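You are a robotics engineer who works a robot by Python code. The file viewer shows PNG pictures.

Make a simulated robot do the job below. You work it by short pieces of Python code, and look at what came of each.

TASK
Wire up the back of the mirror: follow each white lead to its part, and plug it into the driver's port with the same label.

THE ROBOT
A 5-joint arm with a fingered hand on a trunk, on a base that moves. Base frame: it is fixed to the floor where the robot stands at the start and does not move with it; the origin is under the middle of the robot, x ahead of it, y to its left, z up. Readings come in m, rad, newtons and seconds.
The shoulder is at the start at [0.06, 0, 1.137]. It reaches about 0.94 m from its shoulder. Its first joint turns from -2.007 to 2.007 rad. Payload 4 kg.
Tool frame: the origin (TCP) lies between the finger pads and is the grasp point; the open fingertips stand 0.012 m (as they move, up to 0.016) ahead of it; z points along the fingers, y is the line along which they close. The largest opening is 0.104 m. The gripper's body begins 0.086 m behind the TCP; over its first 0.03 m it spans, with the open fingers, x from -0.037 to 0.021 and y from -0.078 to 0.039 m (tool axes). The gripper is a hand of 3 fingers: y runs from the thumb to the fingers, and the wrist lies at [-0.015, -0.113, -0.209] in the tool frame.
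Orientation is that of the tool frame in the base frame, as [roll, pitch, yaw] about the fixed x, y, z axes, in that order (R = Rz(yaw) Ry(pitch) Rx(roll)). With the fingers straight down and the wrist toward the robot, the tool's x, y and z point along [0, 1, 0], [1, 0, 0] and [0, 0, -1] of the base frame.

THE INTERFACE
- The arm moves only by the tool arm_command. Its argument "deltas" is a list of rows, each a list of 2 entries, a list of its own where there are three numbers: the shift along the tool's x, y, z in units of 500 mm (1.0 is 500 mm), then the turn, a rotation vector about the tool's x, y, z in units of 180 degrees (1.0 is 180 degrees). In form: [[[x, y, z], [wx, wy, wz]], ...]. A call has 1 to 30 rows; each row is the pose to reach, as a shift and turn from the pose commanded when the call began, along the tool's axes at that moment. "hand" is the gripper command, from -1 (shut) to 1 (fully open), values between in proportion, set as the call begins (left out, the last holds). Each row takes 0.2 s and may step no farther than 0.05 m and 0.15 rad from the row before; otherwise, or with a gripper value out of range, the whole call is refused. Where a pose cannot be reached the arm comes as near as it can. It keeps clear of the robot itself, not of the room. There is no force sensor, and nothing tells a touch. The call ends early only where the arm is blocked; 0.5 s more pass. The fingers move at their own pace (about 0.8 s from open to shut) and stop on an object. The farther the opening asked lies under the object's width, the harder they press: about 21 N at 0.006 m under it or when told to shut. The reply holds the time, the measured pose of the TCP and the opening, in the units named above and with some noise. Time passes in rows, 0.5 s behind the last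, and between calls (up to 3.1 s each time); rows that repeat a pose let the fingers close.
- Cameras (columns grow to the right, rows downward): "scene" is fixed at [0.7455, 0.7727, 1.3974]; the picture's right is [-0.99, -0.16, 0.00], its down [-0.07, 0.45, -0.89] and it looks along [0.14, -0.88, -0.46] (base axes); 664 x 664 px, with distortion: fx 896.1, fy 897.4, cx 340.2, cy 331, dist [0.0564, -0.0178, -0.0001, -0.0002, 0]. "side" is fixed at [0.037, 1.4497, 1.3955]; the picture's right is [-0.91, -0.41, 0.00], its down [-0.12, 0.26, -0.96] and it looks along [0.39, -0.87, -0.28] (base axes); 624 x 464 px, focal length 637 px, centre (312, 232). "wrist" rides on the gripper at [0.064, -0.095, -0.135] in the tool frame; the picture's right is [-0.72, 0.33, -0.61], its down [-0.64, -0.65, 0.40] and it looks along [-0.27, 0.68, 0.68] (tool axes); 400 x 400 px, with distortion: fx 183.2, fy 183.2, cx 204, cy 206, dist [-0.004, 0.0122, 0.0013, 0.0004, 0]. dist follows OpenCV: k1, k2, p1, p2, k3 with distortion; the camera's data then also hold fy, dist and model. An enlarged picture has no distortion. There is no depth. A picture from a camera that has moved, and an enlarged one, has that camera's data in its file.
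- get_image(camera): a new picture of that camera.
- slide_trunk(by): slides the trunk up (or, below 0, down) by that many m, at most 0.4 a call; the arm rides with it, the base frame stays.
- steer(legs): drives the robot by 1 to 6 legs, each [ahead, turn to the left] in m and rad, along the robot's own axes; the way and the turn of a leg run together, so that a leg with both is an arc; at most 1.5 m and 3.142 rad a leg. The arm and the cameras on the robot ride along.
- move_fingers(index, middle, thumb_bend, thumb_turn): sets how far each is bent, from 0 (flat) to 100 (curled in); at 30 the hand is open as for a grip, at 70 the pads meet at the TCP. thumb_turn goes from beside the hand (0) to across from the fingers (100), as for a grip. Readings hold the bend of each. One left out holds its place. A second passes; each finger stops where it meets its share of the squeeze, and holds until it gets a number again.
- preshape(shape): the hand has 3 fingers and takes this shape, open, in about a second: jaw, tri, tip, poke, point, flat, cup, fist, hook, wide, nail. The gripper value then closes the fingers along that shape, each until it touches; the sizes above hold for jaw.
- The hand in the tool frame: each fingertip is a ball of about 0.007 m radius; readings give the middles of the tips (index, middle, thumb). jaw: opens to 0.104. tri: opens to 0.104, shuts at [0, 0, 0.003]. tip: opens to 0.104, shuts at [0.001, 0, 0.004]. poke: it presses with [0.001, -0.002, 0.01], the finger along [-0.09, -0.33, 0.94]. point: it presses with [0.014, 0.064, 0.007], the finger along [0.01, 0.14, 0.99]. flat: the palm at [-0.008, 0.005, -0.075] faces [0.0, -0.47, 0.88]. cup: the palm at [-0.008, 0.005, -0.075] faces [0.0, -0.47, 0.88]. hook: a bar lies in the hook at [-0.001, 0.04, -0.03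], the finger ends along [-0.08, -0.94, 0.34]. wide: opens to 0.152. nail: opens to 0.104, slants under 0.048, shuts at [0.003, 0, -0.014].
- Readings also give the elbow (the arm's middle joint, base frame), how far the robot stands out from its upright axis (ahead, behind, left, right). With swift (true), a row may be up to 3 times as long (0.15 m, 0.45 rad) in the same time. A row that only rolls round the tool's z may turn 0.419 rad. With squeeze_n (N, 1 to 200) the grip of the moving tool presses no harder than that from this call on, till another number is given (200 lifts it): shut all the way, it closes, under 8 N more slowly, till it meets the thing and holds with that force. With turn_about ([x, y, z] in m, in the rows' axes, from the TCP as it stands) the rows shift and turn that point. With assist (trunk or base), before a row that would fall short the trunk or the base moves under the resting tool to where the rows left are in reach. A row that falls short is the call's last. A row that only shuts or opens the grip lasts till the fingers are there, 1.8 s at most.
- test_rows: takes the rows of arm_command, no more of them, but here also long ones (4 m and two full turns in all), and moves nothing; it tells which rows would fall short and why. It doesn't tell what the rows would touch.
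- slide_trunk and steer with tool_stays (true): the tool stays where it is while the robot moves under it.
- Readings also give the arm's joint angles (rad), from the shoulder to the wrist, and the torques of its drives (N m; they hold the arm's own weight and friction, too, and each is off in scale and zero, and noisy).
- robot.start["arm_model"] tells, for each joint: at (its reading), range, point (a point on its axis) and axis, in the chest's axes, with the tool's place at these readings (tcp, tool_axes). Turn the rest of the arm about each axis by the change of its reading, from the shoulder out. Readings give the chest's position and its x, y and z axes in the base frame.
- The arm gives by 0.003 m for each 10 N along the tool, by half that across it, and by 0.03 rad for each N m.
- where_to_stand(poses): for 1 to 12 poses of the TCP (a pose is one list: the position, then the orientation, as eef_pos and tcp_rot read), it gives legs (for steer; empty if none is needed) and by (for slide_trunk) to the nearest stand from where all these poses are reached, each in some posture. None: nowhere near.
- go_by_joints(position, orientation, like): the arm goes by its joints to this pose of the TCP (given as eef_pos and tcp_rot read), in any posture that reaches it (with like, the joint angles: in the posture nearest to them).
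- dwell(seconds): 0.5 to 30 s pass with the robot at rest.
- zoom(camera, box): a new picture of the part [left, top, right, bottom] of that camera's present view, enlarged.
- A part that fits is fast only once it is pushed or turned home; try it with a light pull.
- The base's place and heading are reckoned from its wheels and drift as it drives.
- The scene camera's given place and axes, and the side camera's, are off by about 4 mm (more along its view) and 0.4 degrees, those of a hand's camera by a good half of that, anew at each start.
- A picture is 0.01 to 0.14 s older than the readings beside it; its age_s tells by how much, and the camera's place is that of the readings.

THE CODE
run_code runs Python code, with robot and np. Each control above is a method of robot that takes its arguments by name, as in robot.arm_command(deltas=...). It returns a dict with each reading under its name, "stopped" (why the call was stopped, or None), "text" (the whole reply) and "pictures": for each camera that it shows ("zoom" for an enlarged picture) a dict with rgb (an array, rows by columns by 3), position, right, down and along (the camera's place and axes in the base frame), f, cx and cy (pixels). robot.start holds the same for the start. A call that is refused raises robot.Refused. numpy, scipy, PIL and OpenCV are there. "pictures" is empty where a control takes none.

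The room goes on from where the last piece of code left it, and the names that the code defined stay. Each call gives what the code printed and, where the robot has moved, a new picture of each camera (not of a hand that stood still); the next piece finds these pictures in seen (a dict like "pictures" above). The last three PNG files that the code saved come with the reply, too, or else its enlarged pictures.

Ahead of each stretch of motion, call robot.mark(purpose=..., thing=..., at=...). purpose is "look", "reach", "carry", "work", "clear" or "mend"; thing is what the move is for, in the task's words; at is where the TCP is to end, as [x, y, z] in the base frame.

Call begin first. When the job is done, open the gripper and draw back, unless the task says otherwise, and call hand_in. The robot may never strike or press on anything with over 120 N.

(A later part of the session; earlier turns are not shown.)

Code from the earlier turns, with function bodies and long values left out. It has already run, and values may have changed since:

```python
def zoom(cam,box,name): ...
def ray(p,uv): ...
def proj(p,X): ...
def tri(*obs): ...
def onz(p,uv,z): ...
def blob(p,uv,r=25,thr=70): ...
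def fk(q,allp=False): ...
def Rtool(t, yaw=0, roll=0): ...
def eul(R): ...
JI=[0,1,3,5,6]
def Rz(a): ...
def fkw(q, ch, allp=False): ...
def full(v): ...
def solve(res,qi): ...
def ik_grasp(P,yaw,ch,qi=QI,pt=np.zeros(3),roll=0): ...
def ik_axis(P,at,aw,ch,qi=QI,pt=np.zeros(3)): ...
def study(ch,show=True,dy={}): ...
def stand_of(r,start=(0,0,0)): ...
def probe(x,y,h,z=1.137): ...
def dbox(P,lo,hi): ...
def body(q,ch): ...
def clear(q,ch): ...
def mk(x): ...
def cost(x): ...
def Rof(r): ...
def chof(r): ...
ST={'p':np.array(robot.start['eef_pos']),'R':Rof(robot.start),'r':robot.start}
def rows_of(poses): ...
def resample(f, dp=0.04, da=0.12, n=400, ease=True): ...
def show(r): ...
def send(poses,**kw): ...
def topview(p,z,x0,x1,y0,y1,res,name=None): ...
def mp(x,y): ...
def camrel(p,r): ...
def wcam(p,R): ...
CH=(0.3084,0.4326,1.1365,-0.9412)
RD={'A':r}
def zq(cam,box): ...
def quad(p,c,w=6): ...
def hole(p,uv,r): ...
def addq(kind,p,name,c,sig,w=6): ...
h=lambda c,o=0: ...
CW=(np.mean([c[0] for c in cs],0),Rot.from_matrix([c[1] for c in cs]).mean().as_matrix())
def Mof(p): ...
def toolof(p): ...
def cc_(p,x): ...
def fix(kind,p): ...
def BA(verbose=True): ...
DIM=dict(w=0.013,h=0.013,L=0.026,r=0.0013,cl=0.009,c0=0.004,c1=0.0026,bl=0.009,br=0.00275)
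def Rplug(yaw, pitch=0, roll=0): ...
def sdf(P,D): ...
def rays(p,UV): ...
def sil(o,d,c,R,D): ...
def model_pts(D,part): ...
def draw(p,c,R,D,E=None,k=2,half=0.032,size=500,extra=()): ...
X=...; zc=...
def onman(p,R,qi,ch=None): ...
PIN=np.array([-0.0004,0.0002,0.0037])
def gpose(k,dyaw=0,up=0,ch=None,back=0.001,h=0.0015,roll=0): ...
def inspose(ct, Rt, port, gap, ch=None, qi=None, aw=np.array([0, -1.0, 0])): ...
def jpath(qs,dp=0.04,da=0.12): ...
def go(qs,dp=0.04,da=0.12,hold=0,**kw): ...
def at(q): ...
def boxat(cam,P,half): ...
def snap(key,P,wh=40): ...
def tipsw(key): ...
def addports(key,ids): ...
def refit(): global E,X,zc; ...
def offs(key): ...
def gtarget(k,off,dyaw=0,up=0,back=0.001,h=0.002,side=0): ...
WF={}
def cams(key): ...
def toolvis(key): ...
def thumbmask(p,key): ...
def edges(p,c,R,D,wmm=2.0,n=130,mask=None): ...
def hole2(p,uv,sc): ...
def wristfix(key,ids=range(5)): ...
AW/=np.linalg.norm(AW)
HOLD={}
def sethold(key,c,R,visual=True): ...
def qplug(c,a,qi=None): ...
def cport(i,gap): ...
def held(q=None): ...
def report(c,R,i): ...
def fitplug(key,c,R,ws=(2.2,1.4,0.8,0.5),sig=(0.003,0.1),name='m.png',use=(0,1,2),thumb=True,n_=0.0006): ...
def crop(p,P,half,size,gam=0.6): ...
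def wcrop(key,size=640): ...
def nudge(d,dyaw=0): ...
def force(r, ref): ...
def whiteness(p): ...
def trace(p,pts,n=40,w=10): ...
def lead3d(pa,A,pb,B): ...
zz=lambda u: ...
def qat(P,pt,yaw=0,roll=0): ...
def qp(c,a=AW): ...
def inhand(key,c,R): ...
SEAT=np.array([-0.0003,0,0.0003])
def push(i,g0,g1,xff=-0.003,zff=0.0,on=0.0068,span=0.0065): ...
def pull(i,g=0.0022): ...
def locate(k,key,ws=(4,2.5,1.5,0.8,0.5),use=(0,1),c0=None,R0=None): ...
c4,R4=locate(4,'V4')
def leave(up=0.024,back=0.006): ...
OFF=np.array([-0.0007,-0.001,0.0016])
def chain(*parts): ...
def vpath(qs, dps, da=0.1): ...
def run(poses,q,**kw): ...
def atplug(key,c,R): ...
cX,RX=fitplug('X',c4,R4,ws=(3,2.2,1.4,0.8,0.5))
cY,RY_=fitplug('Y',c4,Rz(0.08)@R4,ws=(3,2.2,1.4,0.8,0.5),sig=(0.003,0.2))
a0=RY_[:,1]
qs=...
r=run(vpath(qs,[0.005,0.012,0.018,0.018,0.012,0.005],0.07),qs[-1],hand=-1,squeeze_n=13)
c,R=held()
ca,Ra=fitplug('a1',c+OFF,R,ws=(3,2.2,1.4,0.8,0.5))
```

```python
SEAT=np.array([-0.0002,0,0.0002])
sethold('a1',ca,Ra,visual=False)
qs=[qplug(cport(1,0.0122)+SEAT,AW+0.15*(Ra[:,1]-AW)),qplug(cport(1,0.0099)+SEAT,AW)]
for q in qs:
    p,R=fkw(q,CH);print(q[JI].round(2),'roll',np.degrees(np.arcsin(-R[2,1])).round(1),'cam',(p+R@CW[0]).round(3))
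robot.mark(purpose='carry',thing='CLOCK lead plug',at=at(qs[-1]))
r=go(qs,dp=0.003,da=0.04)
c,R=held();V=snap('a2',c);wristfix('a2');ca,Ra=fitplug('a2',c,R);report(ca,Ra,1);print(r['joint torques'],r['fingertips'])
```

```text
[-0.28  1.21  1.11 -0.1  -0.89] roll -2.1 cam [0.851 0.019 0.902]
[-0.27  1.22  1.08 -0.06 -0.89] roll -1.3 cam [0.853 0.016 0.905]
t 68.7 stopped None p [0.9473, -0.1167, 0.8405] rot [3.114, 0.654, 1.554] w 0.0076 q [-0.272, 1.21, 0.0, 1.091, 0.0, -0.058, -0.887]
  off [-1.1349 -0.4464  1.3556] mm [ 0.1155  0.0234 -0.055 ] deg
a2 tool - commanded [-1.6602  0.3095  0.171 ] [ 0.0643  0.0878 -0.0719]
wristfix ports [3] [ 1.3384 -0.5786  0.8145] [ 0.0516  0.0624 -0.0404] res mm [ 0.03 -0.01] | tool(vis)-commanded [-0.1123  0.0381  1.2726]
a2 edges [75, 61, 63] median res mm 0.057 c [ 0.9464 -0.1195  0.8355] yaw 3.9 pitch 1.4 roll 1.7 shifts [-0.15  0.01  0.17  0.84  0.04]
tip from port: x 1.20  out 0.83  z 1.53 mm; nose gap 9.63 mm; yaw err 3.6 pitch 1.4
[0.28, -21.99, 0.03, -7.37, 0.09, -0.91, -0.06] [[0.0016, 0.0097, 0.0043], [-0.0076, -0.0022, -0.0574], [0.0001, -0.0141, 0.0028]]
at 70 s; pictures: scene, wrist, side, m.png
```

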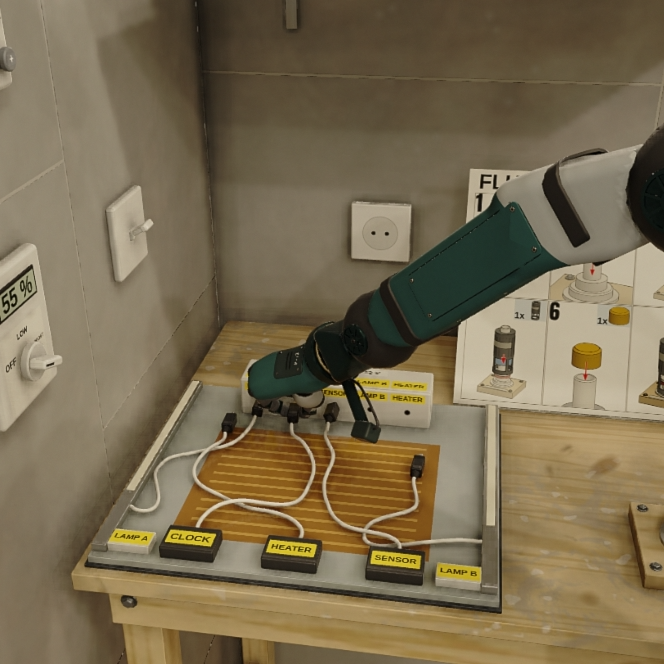

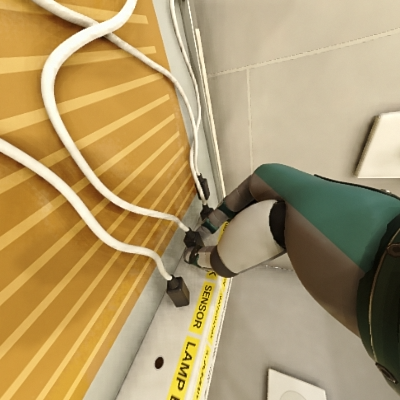

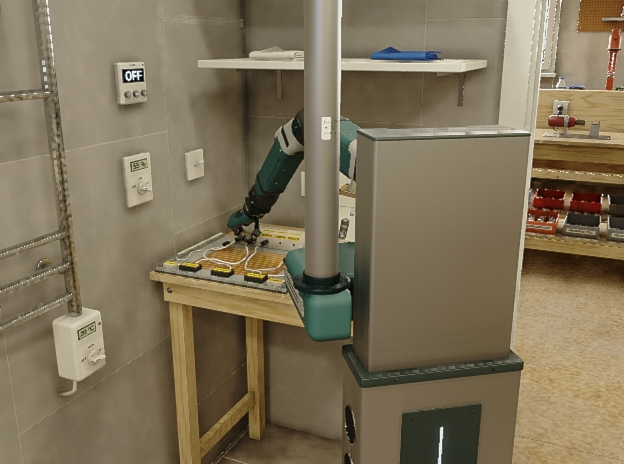

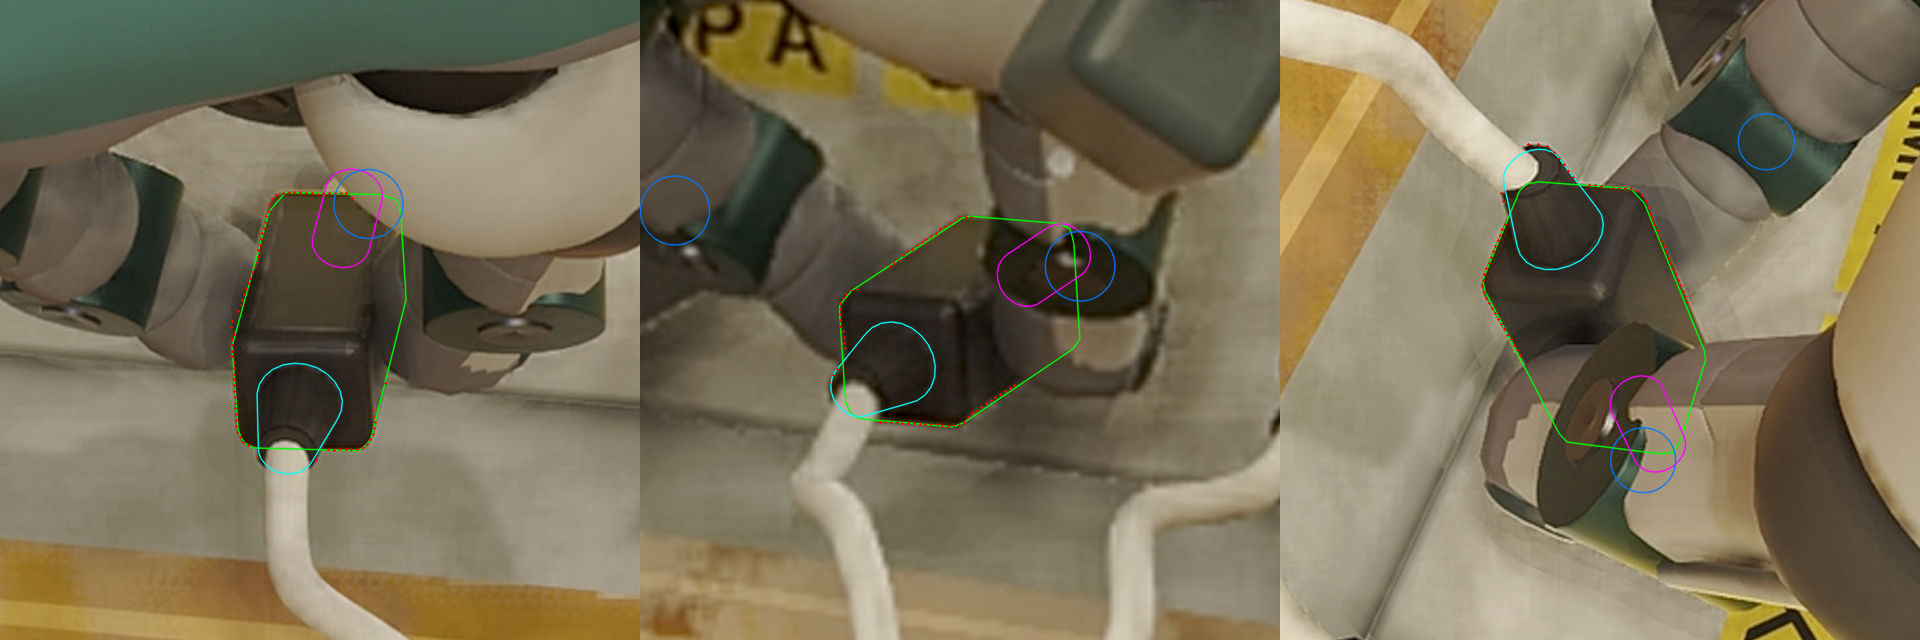

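```python
V=snap('a3',ca);wristfix('a3');ca,Ra=fitplug('a3',ca,Ra,ws=(1.2,0.8,0.5),name=None);report(ca,Ra,1)
sethold('a3',ca,Ra,visual=False)
q=qplug(cport(1,0.0096)+SEAT,AW)
robot.mark(purpose='carry',thing='CLOCK lead plug',at=at(q))
r=go([q],dp=0.003,da=0.04)
c,R=held();V=snap('a4',c);wristfix('a4');ca,Ra=fitplug('a4',c,R);report(ca,Ra,1);print(r['joint torques'],r['fingertips'])
```

```text
a3 tool - commanded [-1.6508  0.3022  0.1993] [ 0.0574  0.0803 -0.0716]
wristfix ports [3] [ 1.3642 -0.5761  0.819 ] [ 0.0516  0.0635 -0.0413] res mm [ 0.03 -0.01] | tool(vis)-commanded [-0.0924  0.0206  1.3272]
a3 edges [76, 60, 64] median res mm 0.053 c [ 0.9466 -0.1199  0.8352] yaw 4.0 pitch 2.4 roll 1.7 shifts [-0.19 -0.01 -0.06  0.91  0.07]
tip from port: x 1.45  out 0.44  z 1.63 mm; nose gap 9.24 mm; yaw err 3.7 pitch 2.4
t 71.1 stopped None p [0.9472, -0.1166, 0.8409] rot [3.033, 0.606, 1.445] w 0.0081 q [-0.269, 1.204, 0.0, 1.112, 0.0, -0.101, -0.794]
  off [-0.9842 -0.4796  1.9681] mm [ 0.0308 -0.0256  0.0907] deg
a4 tool - commanded [-1.0427 -0.2062  0.9981] [ 0.0696  0.1831 -0.0389]
wristfix ports [3] [ 1.0761 -0.488   0.6138] [ 0.0419  0.049  -0.0345] res mm [ 0.03 -0.01] | tool(vis)-commanded [ 0.1117 -0.4973  1.9635]
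a4 edges [85, 56, 63] median res mm 0.052 c [ 0.9475 -0.1188  0.8355] yaw -2.8 pitch -0.3 roll -0.4 shifts [-0.14 -0.03 -0.28  0.43  0.14]
tip from port: x -0.35  out 1.53  z 0.86 mm; nose gap 10.33 mm; yaw err -3.0 pitch -0.3
[0.45, -21.72, -0.05, -7.8, 0.07, -0.76, 0.05] [[0.0009, 0.0101, 0.0047], [-0.0076, -0.0022, -0.0574], [0.0015, -0.0134, 0.0027]]
at 71 s; pictures: scene, wrist, side, m.png
```

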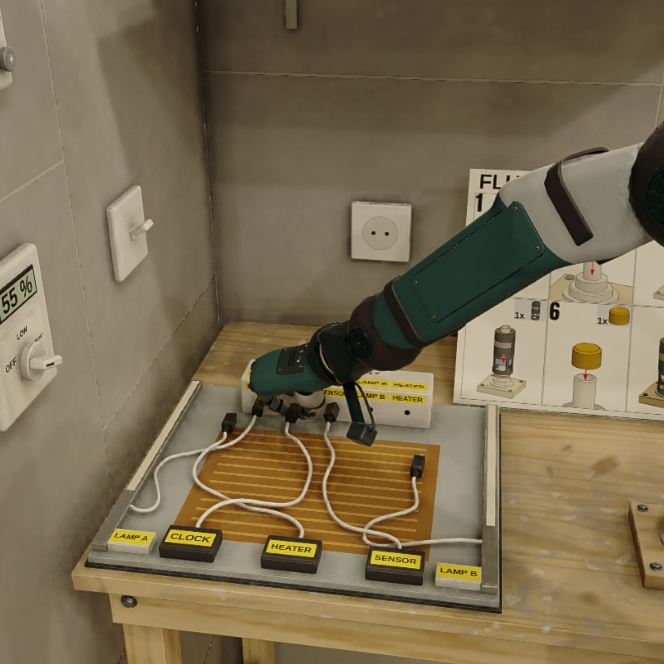

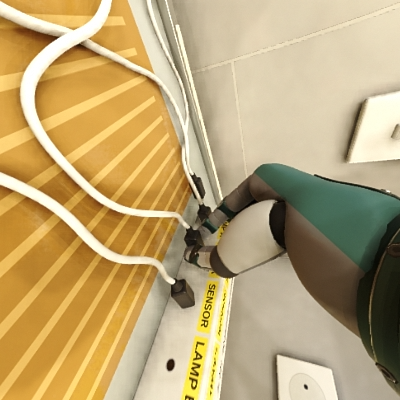

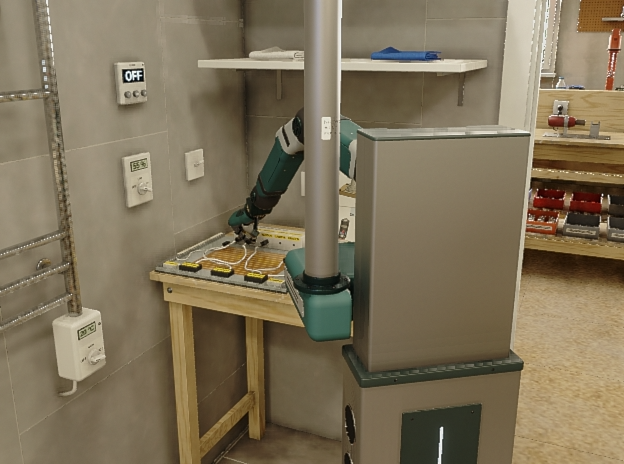

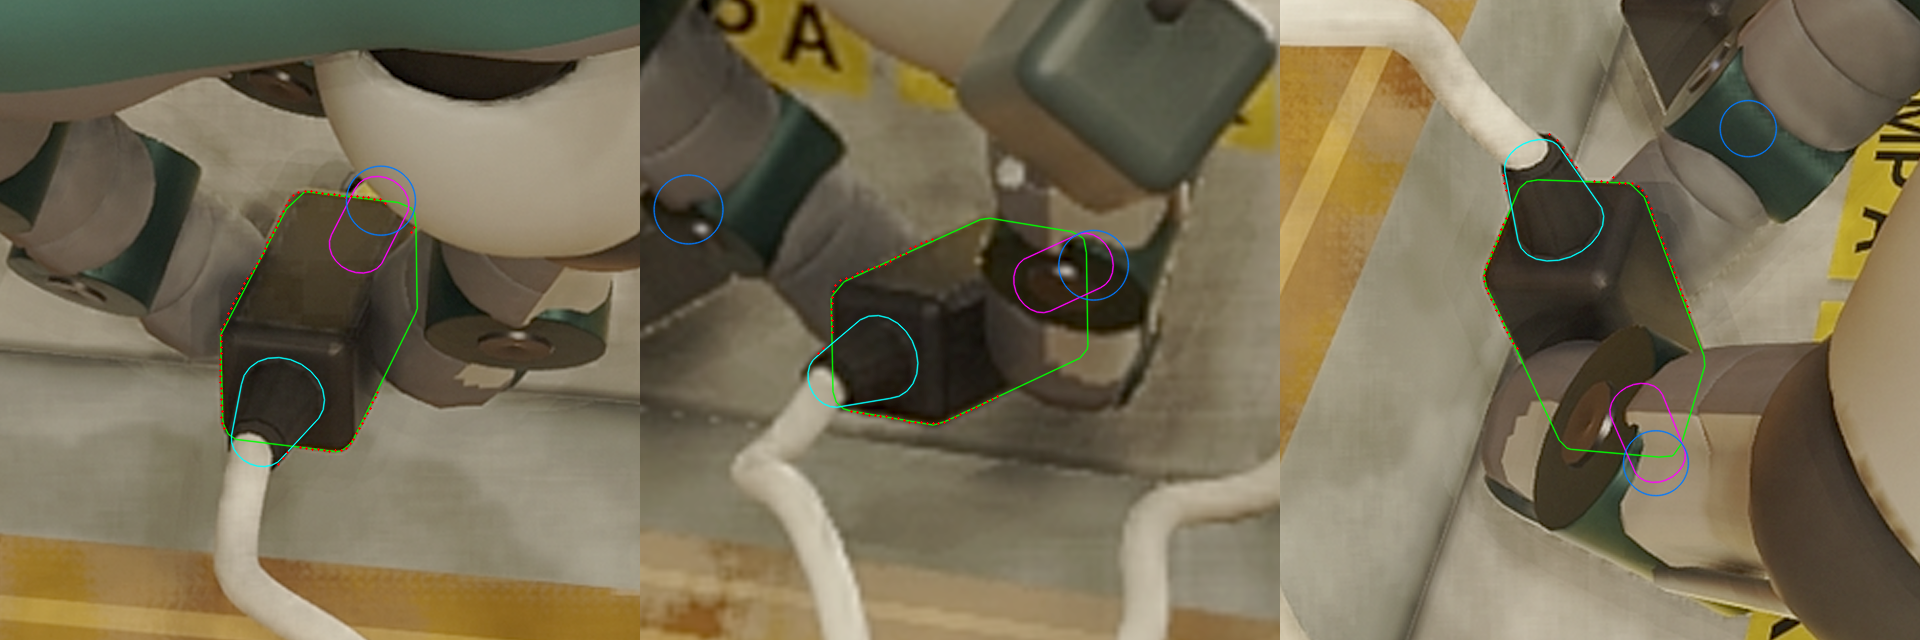

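```python
def holdtip(c,R):
    # treat the plug as lying along the port's axis, with its tip where it was measured
    tip=c+R[:,1]*(DIM['L']/2+DIM['bl']);cv=tip-AW*(DIM['L']/2+DIM['bl'])
    HOLD['c']=ST['R'].T@(cv-ST['p']);HOLD['R']=ST['R'].T@Rplug(np.arctan2(AW[0],-AW[1]));return c-cv
dev=holdtip(ca,Ra);print(dev*1000)
LEAD='CLOCK'
r=push(1,0.0115,-0.002,xff=-0.0024-dev[0],zff=-0.0003);print(force(r,RD['a4']),r['fingertips'])
V=snap('a5',cport(1,0.003));wristfix('a5');cb,Rb=fitplug('a5',cport(1,0.0045),Rz(0.05)@Ra,ws=(3.5,2.5,1.5,0.8,0.5));report(cb,Rb,1);inhand('a5',cb,Rb)
```

```text
[ 1.1833 -0.027   0.1106]
t 72.8 stopped None p [0.9458, -0.1253, 0.8385] rot [3.065, 0.609, 1.465] w 0.0082 q [-0.258, 1.225, 0.0, 1.063, 0.0, -0.052, -0.813]
  off [0.9035 3.1492 0.5815] mm [ 0.0445 -0.1446  0.189 ] deg
(np.float64(11.7), array([-1.13, -0.45, -0.59, -0.38])) [[0.0012, 0.0082, 0.0036], [-0.0076, -0.0022, -0.0574], [0.0013, -0.0135, 0.0021]]
a5 tool - commanded [ 0.7892  5.2159 -0.0555] [0.0959 0.0183 0.1942]
wristfix ports [3] [ 1.6876 -0.4864  0.7496] [ 0.0447  0.0738 -0.0527] res mm [ 0.04 -0.01] | tool(vis)-commanded [2.2465 4.6678 1.4822]
a5 edges [89, 66, 65] median res mm 0.054 c [ 0.9461 -0.124   0.834 ] yaw 1.7 pitch 1.3 roll 1.9 shifts [-0.1   0.05  0.    0.48 -0.03]
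tip from port: x -0.02  out -3.70  z 0.03 mm; nose gap 5.10 mm; yaw err 1.4 pitch 1.3
a5 plug in tool [ 2.8 -1.4  4.5] pinch from plug centre (across, fwd, up) [1.5 0.3 2.1]
at 73 s; pictures: scene, wrist, side, m.png
```

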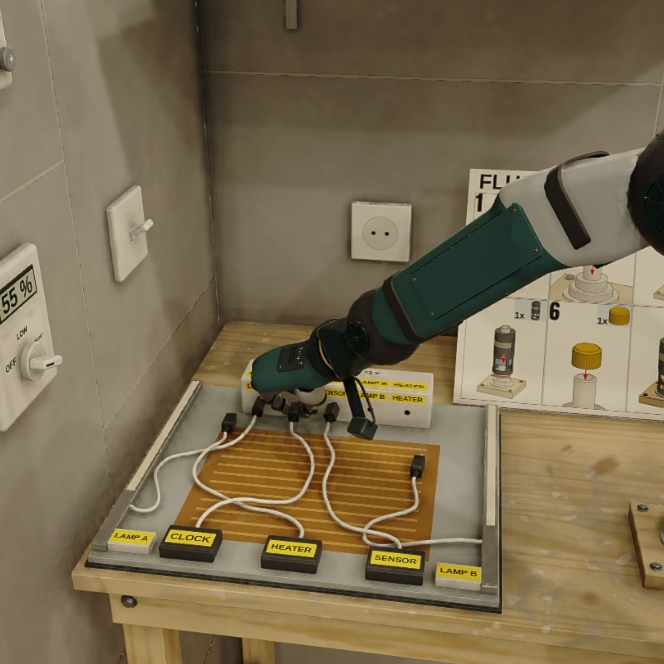

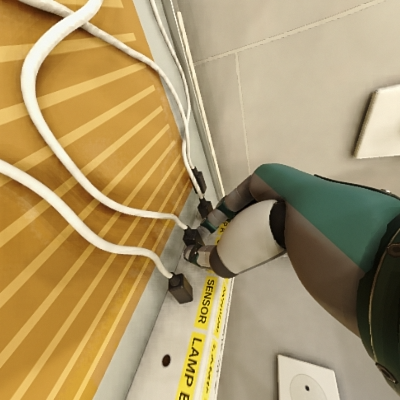

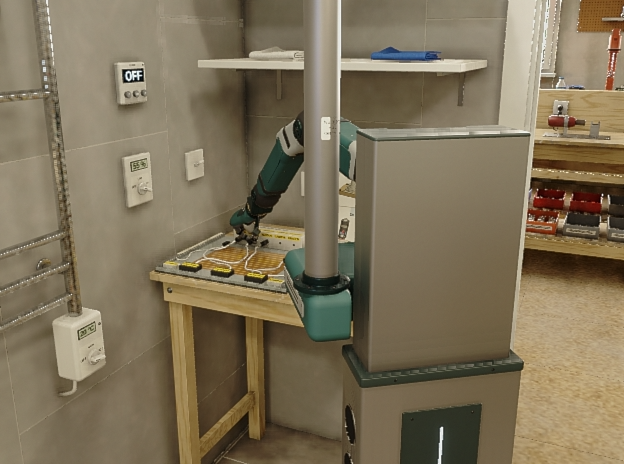

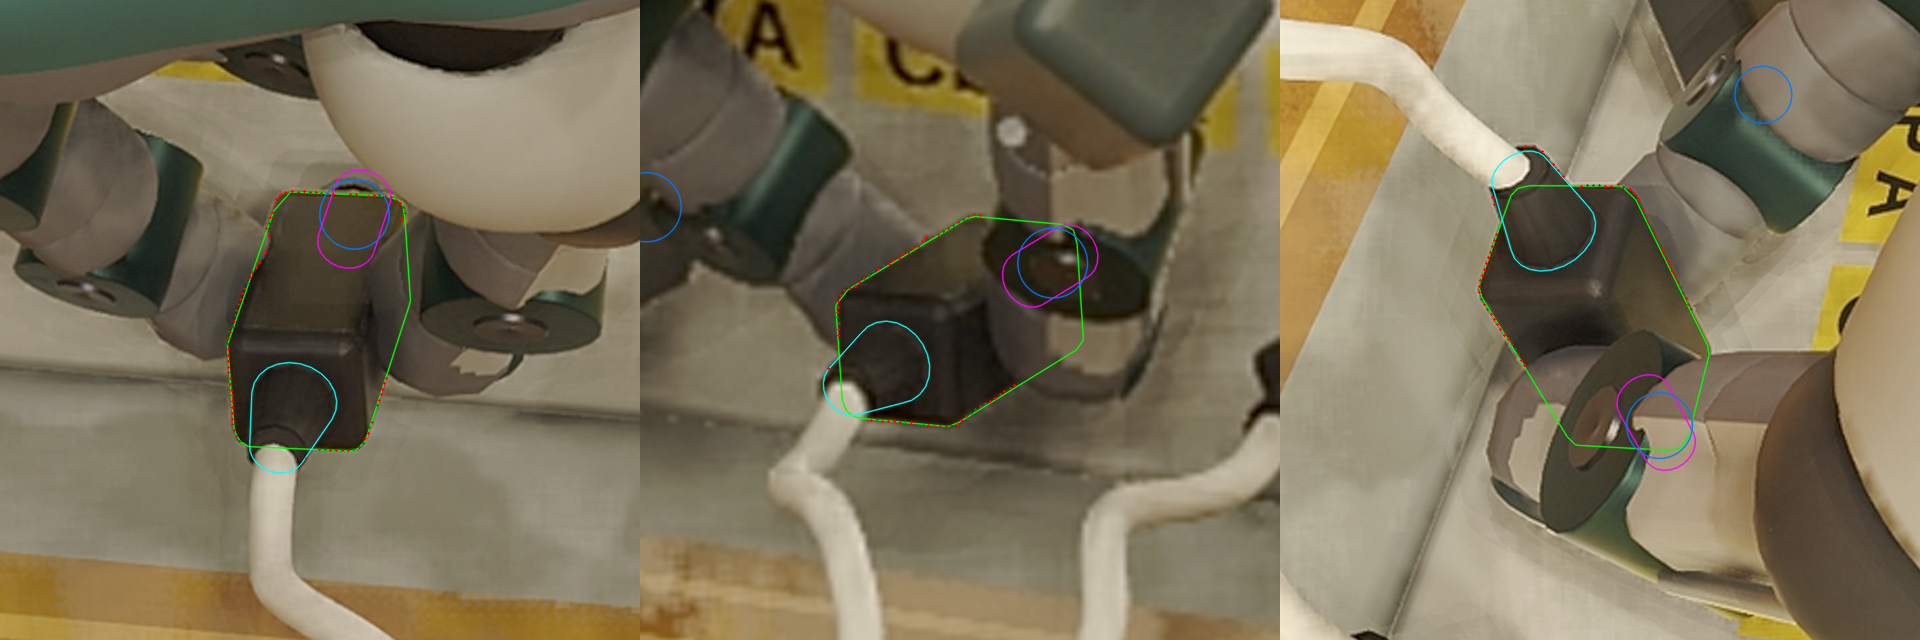

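```python
def push(i,g0,g1,xff=-0.003,zff=0.0,on=0.0068,span=0.0065,**kw):
    gs=np.linspace(g0,g1,max(2,int(np.ceil((g0-g1)/0.002))+1))[1:];qs=[];q=ST['q']
    for g_ in gs:
        f=np.clip((on-g_)/span,0,1);q=qplug(cport(i,g_)+SEAT+f*np.array([xff,0,zff]),AW,q);qs.append(q)
    robot.mark(purpose='work',thing=LEAD+' lead plug into the '+LEAD+' port',at=at(qs[-1]))
    return run([fkw(q,CH) for q in qs],qs[-1],**kw)
r=push(1,-0.002,-0.0103,xff=-0.0036,zff=-0.0001,hand=-1,squeeze_n=17);print(force(r,RD['a4']),r['fingertips'])
V=snap('a6',cport(1,0.0));wristfix('a6');cb,Rb=fitplug('a6',cport(1,0.0005),Rb,ws=(3.5,2.5,1.5,0.8,0.5));report(cb,Rb,1);inhand('a6',cb,Rb)
```

```text
t 74.3 stopped None p [0.9454, -0.1292, 0.8396] rot [3.097, 0.607, 1.488] w 0.0074 q [-0.253, 1.241, 0.0, 1.019, 0.0, -0.003, -0.827]
  off [0.4356 7.549  1.5116] mm [0.3098 0.4964 0.4562] deg
(np.float64(19.7), array([-2.71, -3.02, -1.44, -0.61])) [[0.0003, 0.0085, 0.0038], [-0.0076, -0.0022, -0.0574], [0.0018, -0.0129, 0.0031]]
a6 tool - commanded [2.1759 9.6015 1.1532] [0.3606 0.4632 0.3671]
wristfix ports [3] [1.3482 0.3874 0.0008] [-0.0153  0.0534 -0.0477] res mm [0.03 0.01] | tool(vis)-commanded [2.2998 8.8957 2.5872]
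a6 edges [82, 63, 68] median res mm 0.057 c [ 0.9466 -0.1286  0.8349] yaw -0.1 pitch 0.1 roll 0.1 shifts [-0.08 -0.15 -0.15  1.17  0.02]
tip from port: x -0.19  out -8.28  z 0.43 mm; nose gap 0.52 mm; yaw err -0.3 pitch 0.1
a6 plug in tool [ 2.7 -0.8  5.1] pinch from plug centre (across, fwd, up) [1.5 0.3 2.3]
at 74 s; pictures: scene, wrist, side, m.png
```

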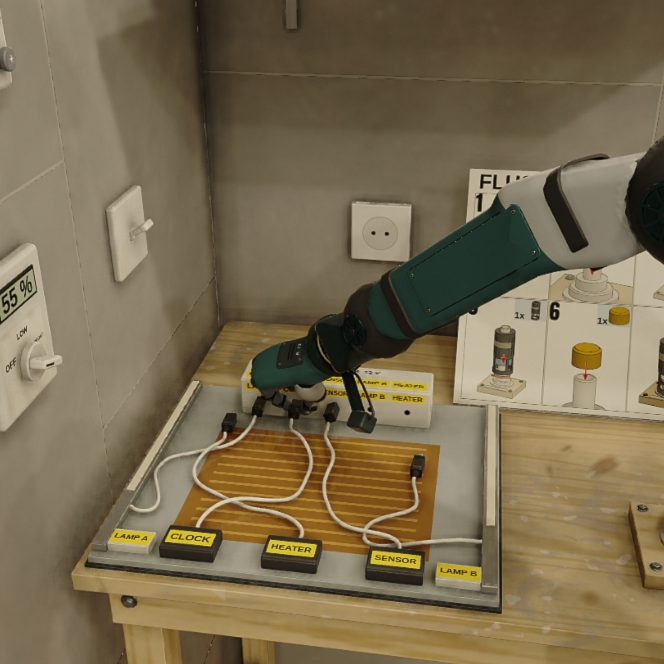

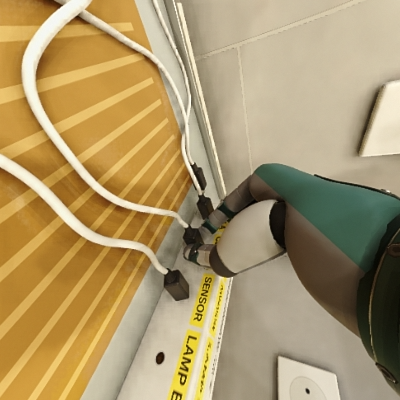

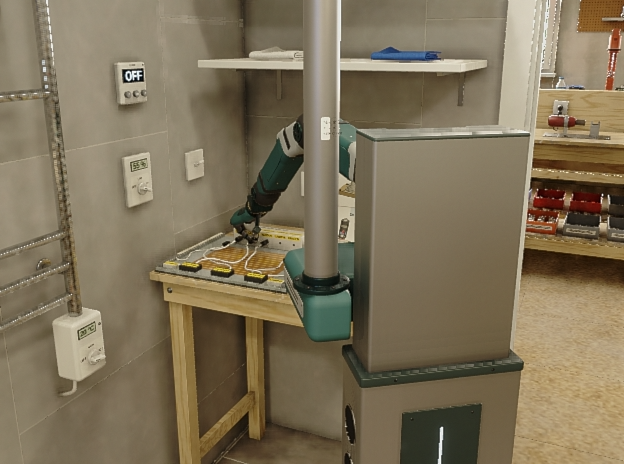

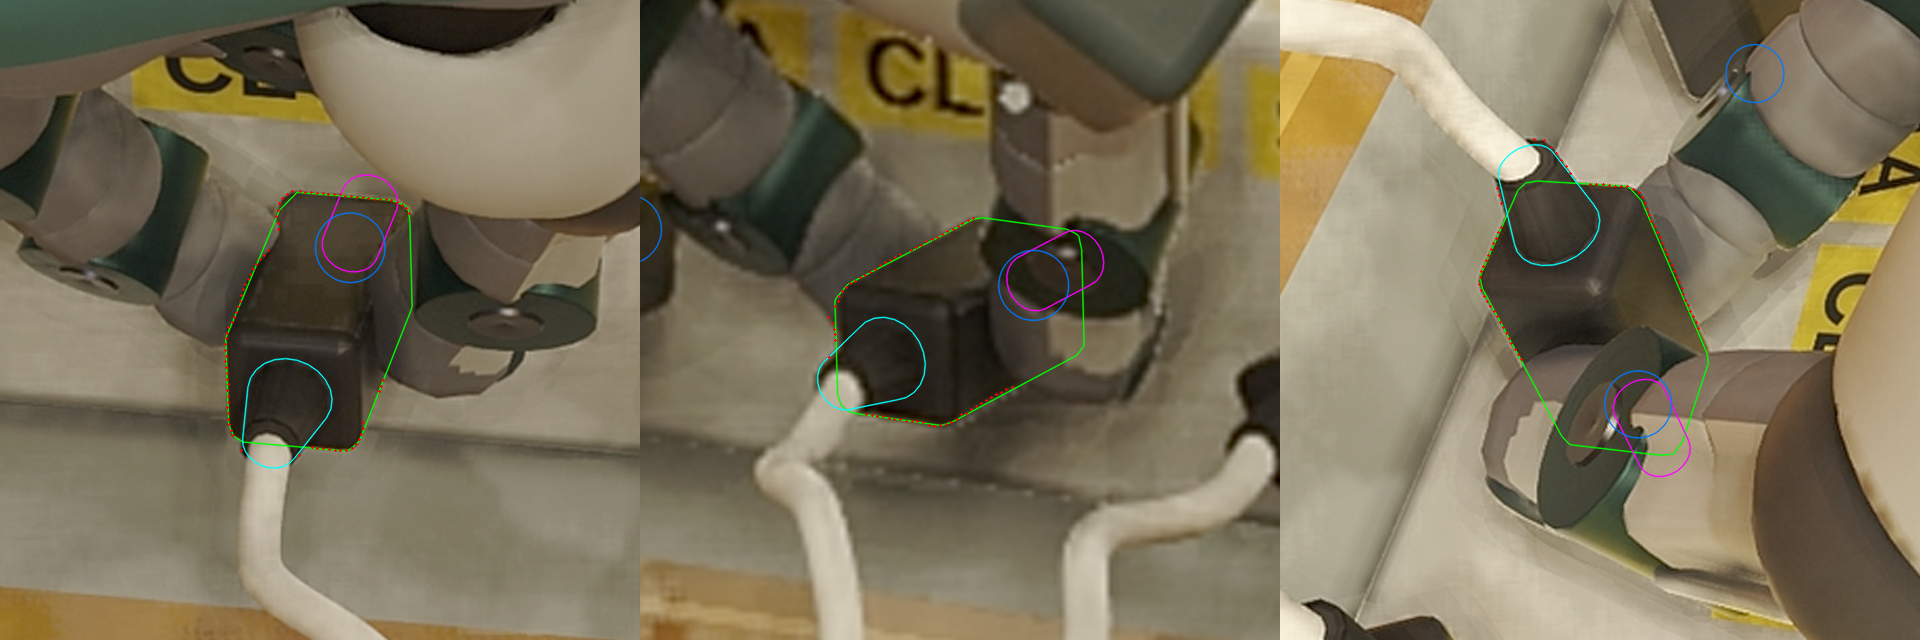

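```python
def pull(i,g=0.0022,x=0.0003):
    q=qplug(cport(i,g)+SEAT+[x,0,0],AW)
    robot.mark(purpose='work',thing=LEAD+' lead plug (light pull to check)',at=at(q))
    return go([q],dp=0.004,da=0.03)
r=pull(1,0.0013,-0.0006);print(force(r,RD['a4']),r['fingertips'])
V=snap('a7',cport(1,0.0));wristfix('a7');cb,Rb=fitplug('a7',cb,Rb,ws=(2,1.2,0.8,0.5));report(cb,Rb,1)
c5,R5=locate(5,'V5',use=(0,1))
```

```text
t 75.6 stopped None p [0.9455, -0.1276, 0.8393] rot [3.059, 0.605, 1.456] w 0.006 q [-0.258, 1.227, 0.0, 1.059, 0.0, -0.058, -0.805]
  off [-2.3295 -2.4506  1.0605] mm [ 0.2386  0.154  -0.1295] deg
(np.float64(-2.5), array([-0.61,  0.92,  0.11,  0.02])) [[0.0023, 0.0088, 0.005], [-0.0081, -0.0028, -0.0587], [0.0007, -0.014, 0.0026]]
a7 tool - commanded [-1.2076 -0.8174  0.8413] [ 0.1781  0.0383 -0.2076]
wristfix ports [3] [ 1.1543 -0.1862  0.3971] [ 0.0206  0.0491 -0.0368] res mm [ 0.03 -0.  ] | tool(vis)-commanded [-0.431  -1.2475  1.9402]
a7 edges [85, 64, 62] median res mm 0.051 c [ 0.9463 -0.1288  0.8345] yaw 1.4 pitch 0.5 roll 3.9 shifts [-0.11 -0.09  0.08  1.13  0.02]
tip from port: x 0.05  out -8.52  z 0.23 mm; nose gap 0.28 mm; yaw err 1.2 pitch 0.5
V5 tool - commanded [-1.2076 -0.8174  0.8413] [ 0.1781  0.0383 -0.2076]
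V5 edges [97, 34, 0] median res mm 0.05 c [ 0.7935 -0.0587  0.8182] yaw -4.2 pitch 0.2 roll 0.4 shifts [-0.02  0.02  0.    0.    0.  ]
at 76 s; pictures: scene, wrist, side, m.png, m2.png
```

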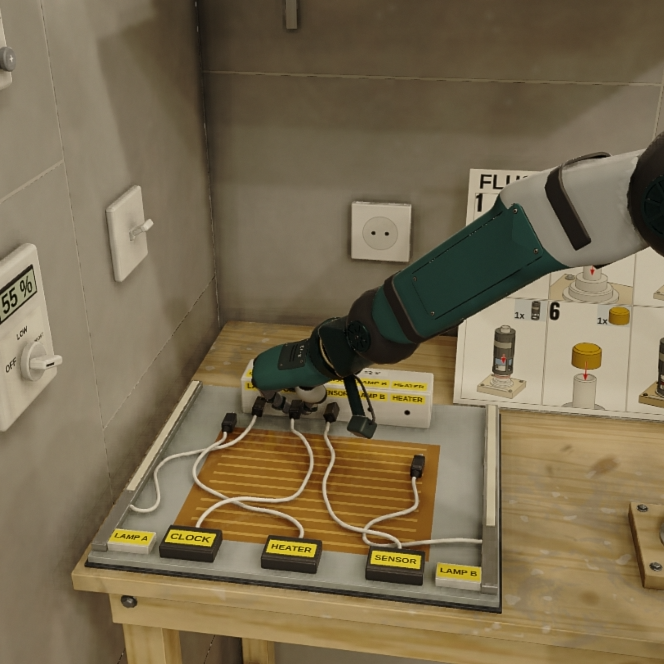

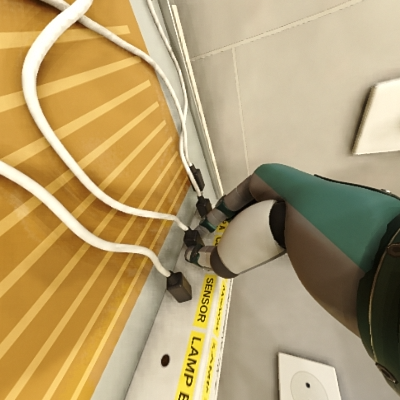

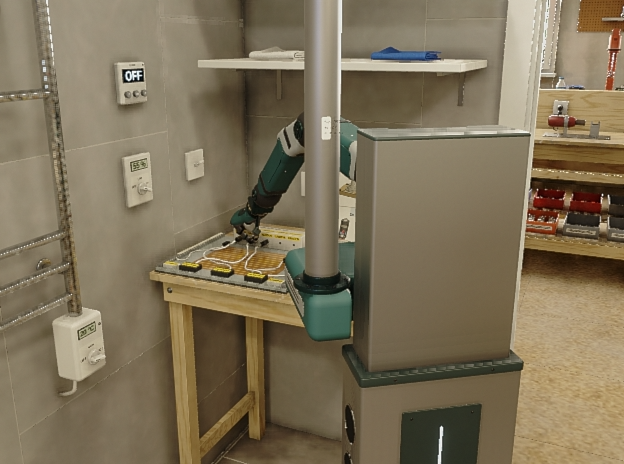

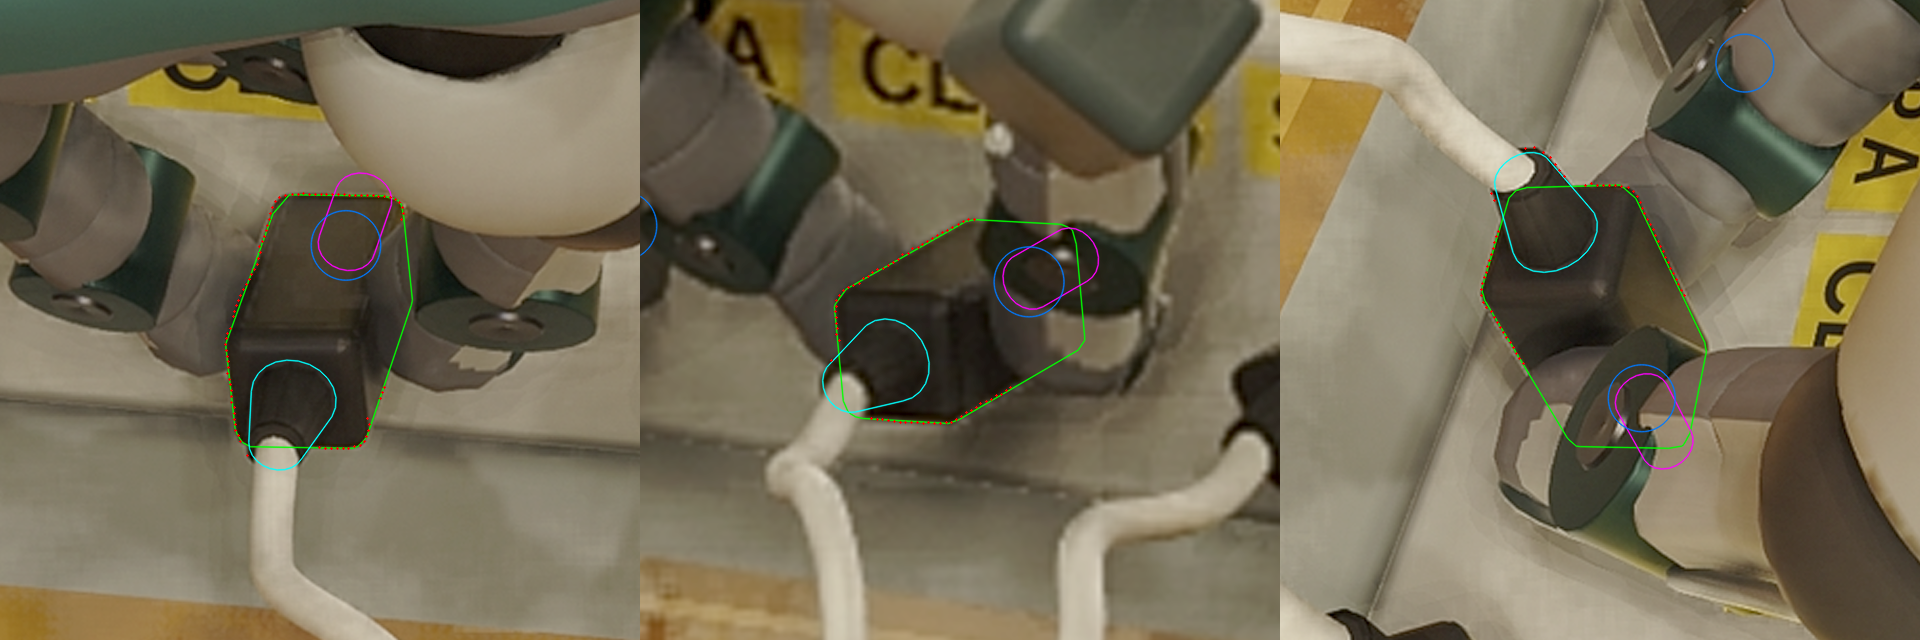

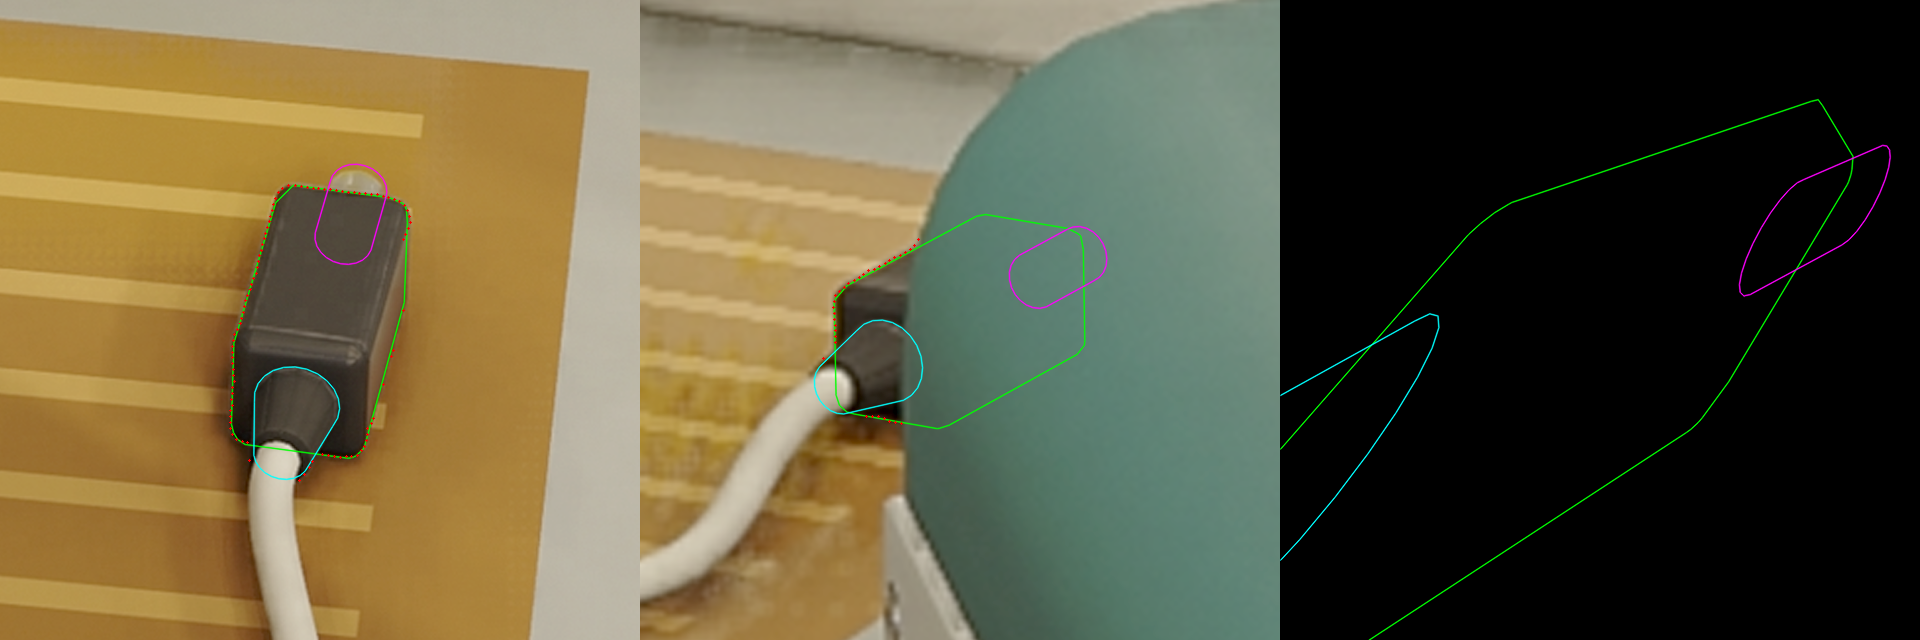

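```python
OFF=np.array([-0.0008,-0.0008,0.0018])
P0,yw,rl,qu=leave();print(P0,yw,rl)
c5=np.r_[X[5][:2],zc];R5=Rplug(X[5][2])
Pg=c5-0.001*R5[:,1]+[0,0,0.0021];gy=-4.3
qs=[qu,qat([0.915,-0.105,0.869],PIN,yw*0.5+gy*0.5,rl*0.5),qat([0.825,-0.066,0.862],PIN,gy,0),qat(Pg+[0.002,0,0.026],PIN,gy,0),qat(Pg+[0,0,0.012],PIN,gy,0)]
qg=qat(Pg,PIN,gy,0)
for q in qs+[qg]:
    p,R=fkw(q,CH);print(q[JI].round(2),'cam',(p+R@CW[0]).round(3),{k:round(float(v),3) for k,v in clear(q,CH).items() if v<0.1 and k!='top'})
    assert clear(q,CH)['valve']>0.03
robot.mark(purpose='clear',thing='CLOCK lead plug',at=at(qu))
r=run([(ST['p'],ST['R'])],ST['q'],hand=-0.58)
robot.mark(purpose='reach',thing='LAMP B lead plug',at=at(qg))
r=run(vpath(qs+[qg],[0.008,0.02,0.035,0.03,0.016,0.009,0.004]),qg)
d=atplug('b0',c5,R5)
```

```text
[ 0.9473 -0.1284  0.8373] -3.736388568538434 -4.060370641853914
[-0.27  1.17  1.1  -0.03 -0.81] cam [0.857 0.015 0.93 ] {'wallx': 0.076}
[-0.26  1.06  1.29 -0.08 -0.81] cam [0.828 0.032 0.944] {}
[-0.22  0.87  1.72 -0.3  -0.86] cam [0.742 0.073 0.937] {}
[-0.2   0.87  1.82 -0.42 -0.88] cam [0.712 0.083 0.918] {'valve': 0.078}
[-0.2   0.9   1.82 -0.45 -0.89] cam [0.71  0.084 0.904] {'valve': 0.073}
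[-0.2   0.93  1.8  -0.47 -0.89] cam [0.71  0.084 0.892] {'valve': 0.069}
t 76.9 stopped None p [0.9482, -0.1269, 0.8394] rot [3.057, 0.606, 1.454] w 0.0196 q [-0.26, 1.227, 0.0, 1.058, 0.0, -0.056, -0.805]
  off [ 0.3705 -1.7506  1.1605] mm [ 0.1709  0.0669 -0.1788] deg
t 79.7 stopped None p [0.792, -0.054, 0.8248] rot [-3.14, 0.639, 1.496] w 0.0196 q [-0.197, 0.922, 0.0, 1.813, 0.0, -0.468, -0.888]
  off [-2.3331  0.3211  3.3118] mm [-0.1064  0.0815 -0.0399] deg
b0 tool - commanded [-1.262   0.5203  2.6595] [ 0.0993  0.0558 -0.1155]
no port seen
pinch - plug [ 0.5682 -2.2859  2.9551] [[0.0004, 0.0179, 0.0053], [-0.0095, -0.004, -0.0471], [0.0004, -0.0187, 0.003]]
at 80 s; pictures: scene, wrist, side, m.png
```

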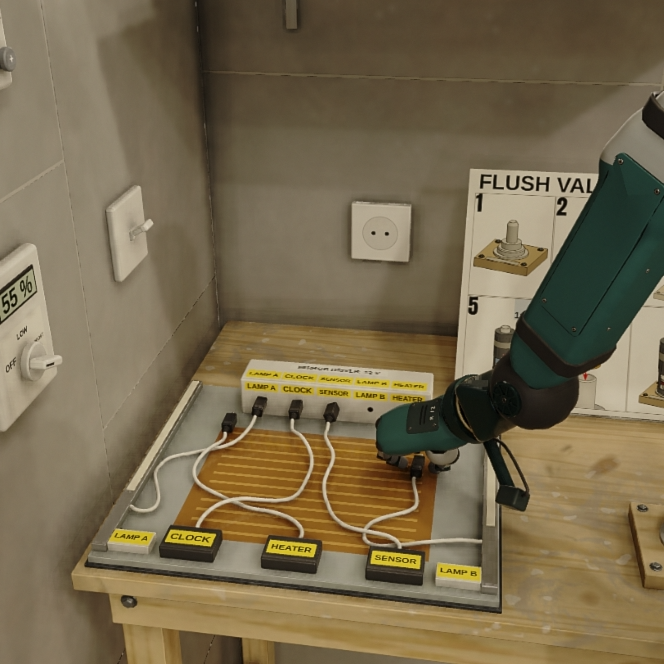

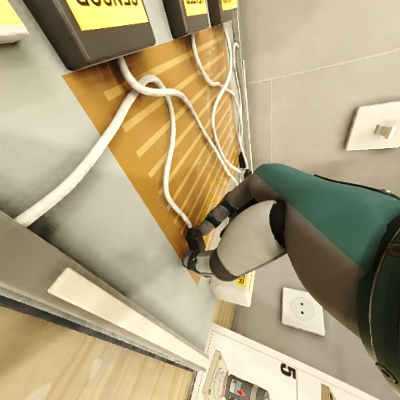

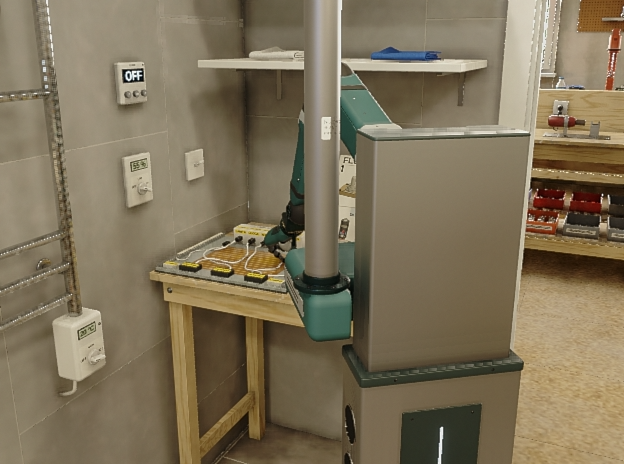

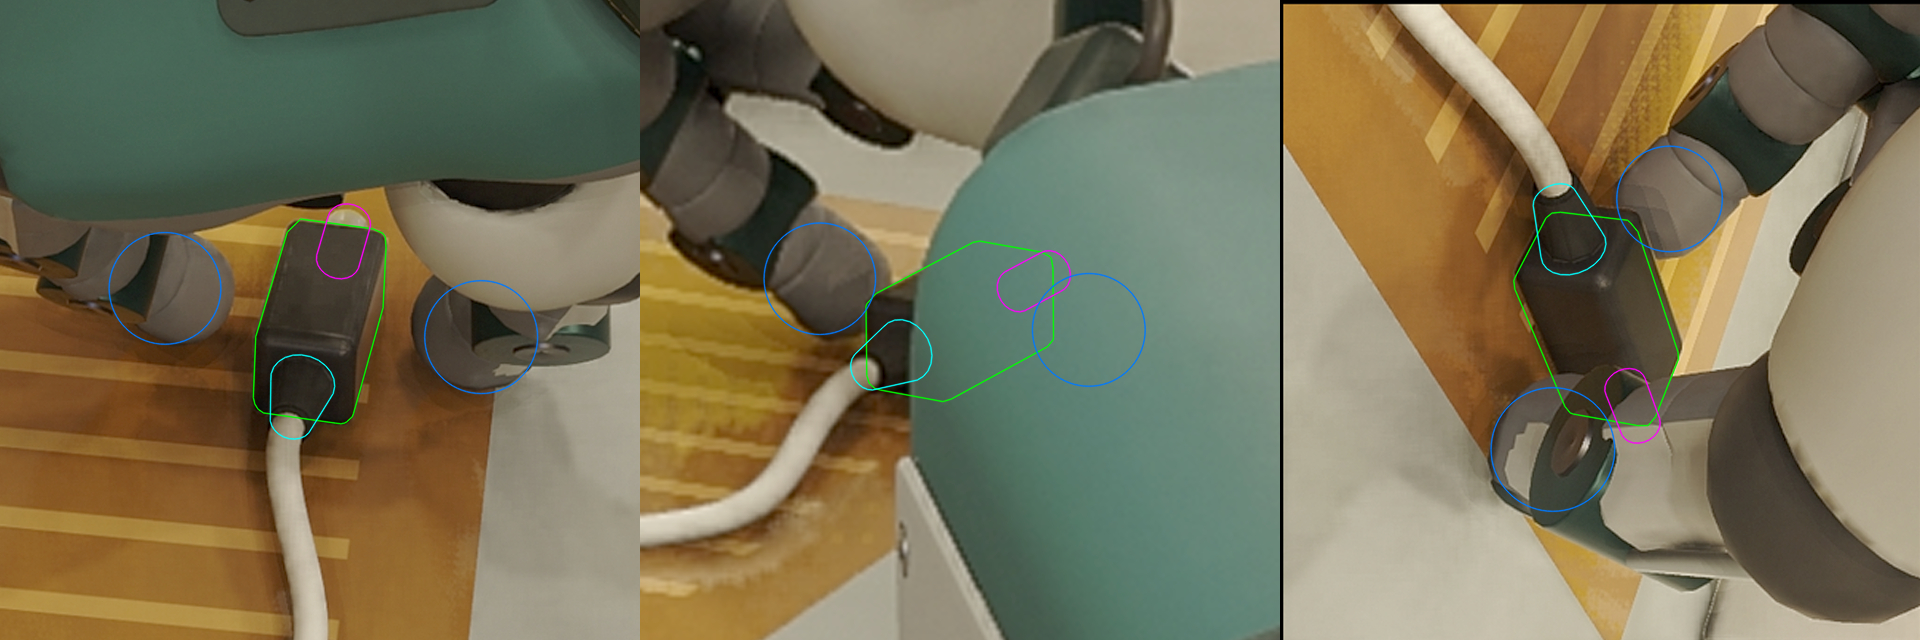

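```python
robot.mark(purpose='reach',thing='LAMP B lead plug',at=at(ST['q']))
r=send([(ST['p'],ST['R'])]*2,hand=-1,squeeze_n=14);print(r['fingertips'])
V=snap('b1',c5);WF['b1']=np.zeros(6);cc5,RR5=fitplug('b1',c5,R5,ws=(3,2.2,1.4,0.8,0.5),use=(0,2),n_=0.0013,sig=(0.001,0.1));inhand('b1',cc5,RR5)
sethold('b1',cc5,RR5,visual=False)
for g_ in (0.014,-0.008):
    q=qplug(cport(3,g_),AW);p,R=fkw(q,CH);print(q[JI].round(2),'roll',np.degrees(np.arcsin(-R[2,1])).round(1),'cam',(p+R@CW[0]).round(3))
```

```text
t 80.6 stopped None p [0.7925, -0.0538, 0.8252] rot [3.141, 0.639, 1.495] w 0.0044 q [-0.197, 0.922, 0.0, 1.813, 0.0, -0.468, -0.887]
  off [-1.8331  0.5211  3.7118] mm [-0.114  -0.0187 -0.0226] deg
[[0.0009, 0.0087, 0.0048], [-0.0093, -0.0037, -0.0482], [0.0, -0.0132, 0.0025]]
b1 tool - commanded [-0.8593  0.7118  3.0983] [ 0.0771 -0.0024 -0.1025]
b1 edges [88, 0, 65] median res mm 0.061 c [ 0.7921 -0.0583  0.8188] yaw -4.0 pitch -0.3 roll 1.5 shifts [ 0.    0.   -0.12  0.97  0.63]
b1 plug in tool [-0.5 -1.   7.5] pinch from plug centre (across, fwd, up) [ 1.3 -3.   2.5]
[-0.21  1.05  1.39 -0.1  -0.99] roll 6.1 cam [0.774 0.02  0.916]
[-0.19  1.09  1.29 -0.02 -1.02] roll 7.8 cam [ 0.777 -0.002  0.918]
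at 81 s; pictures: scene, wrist, side, m.png
```

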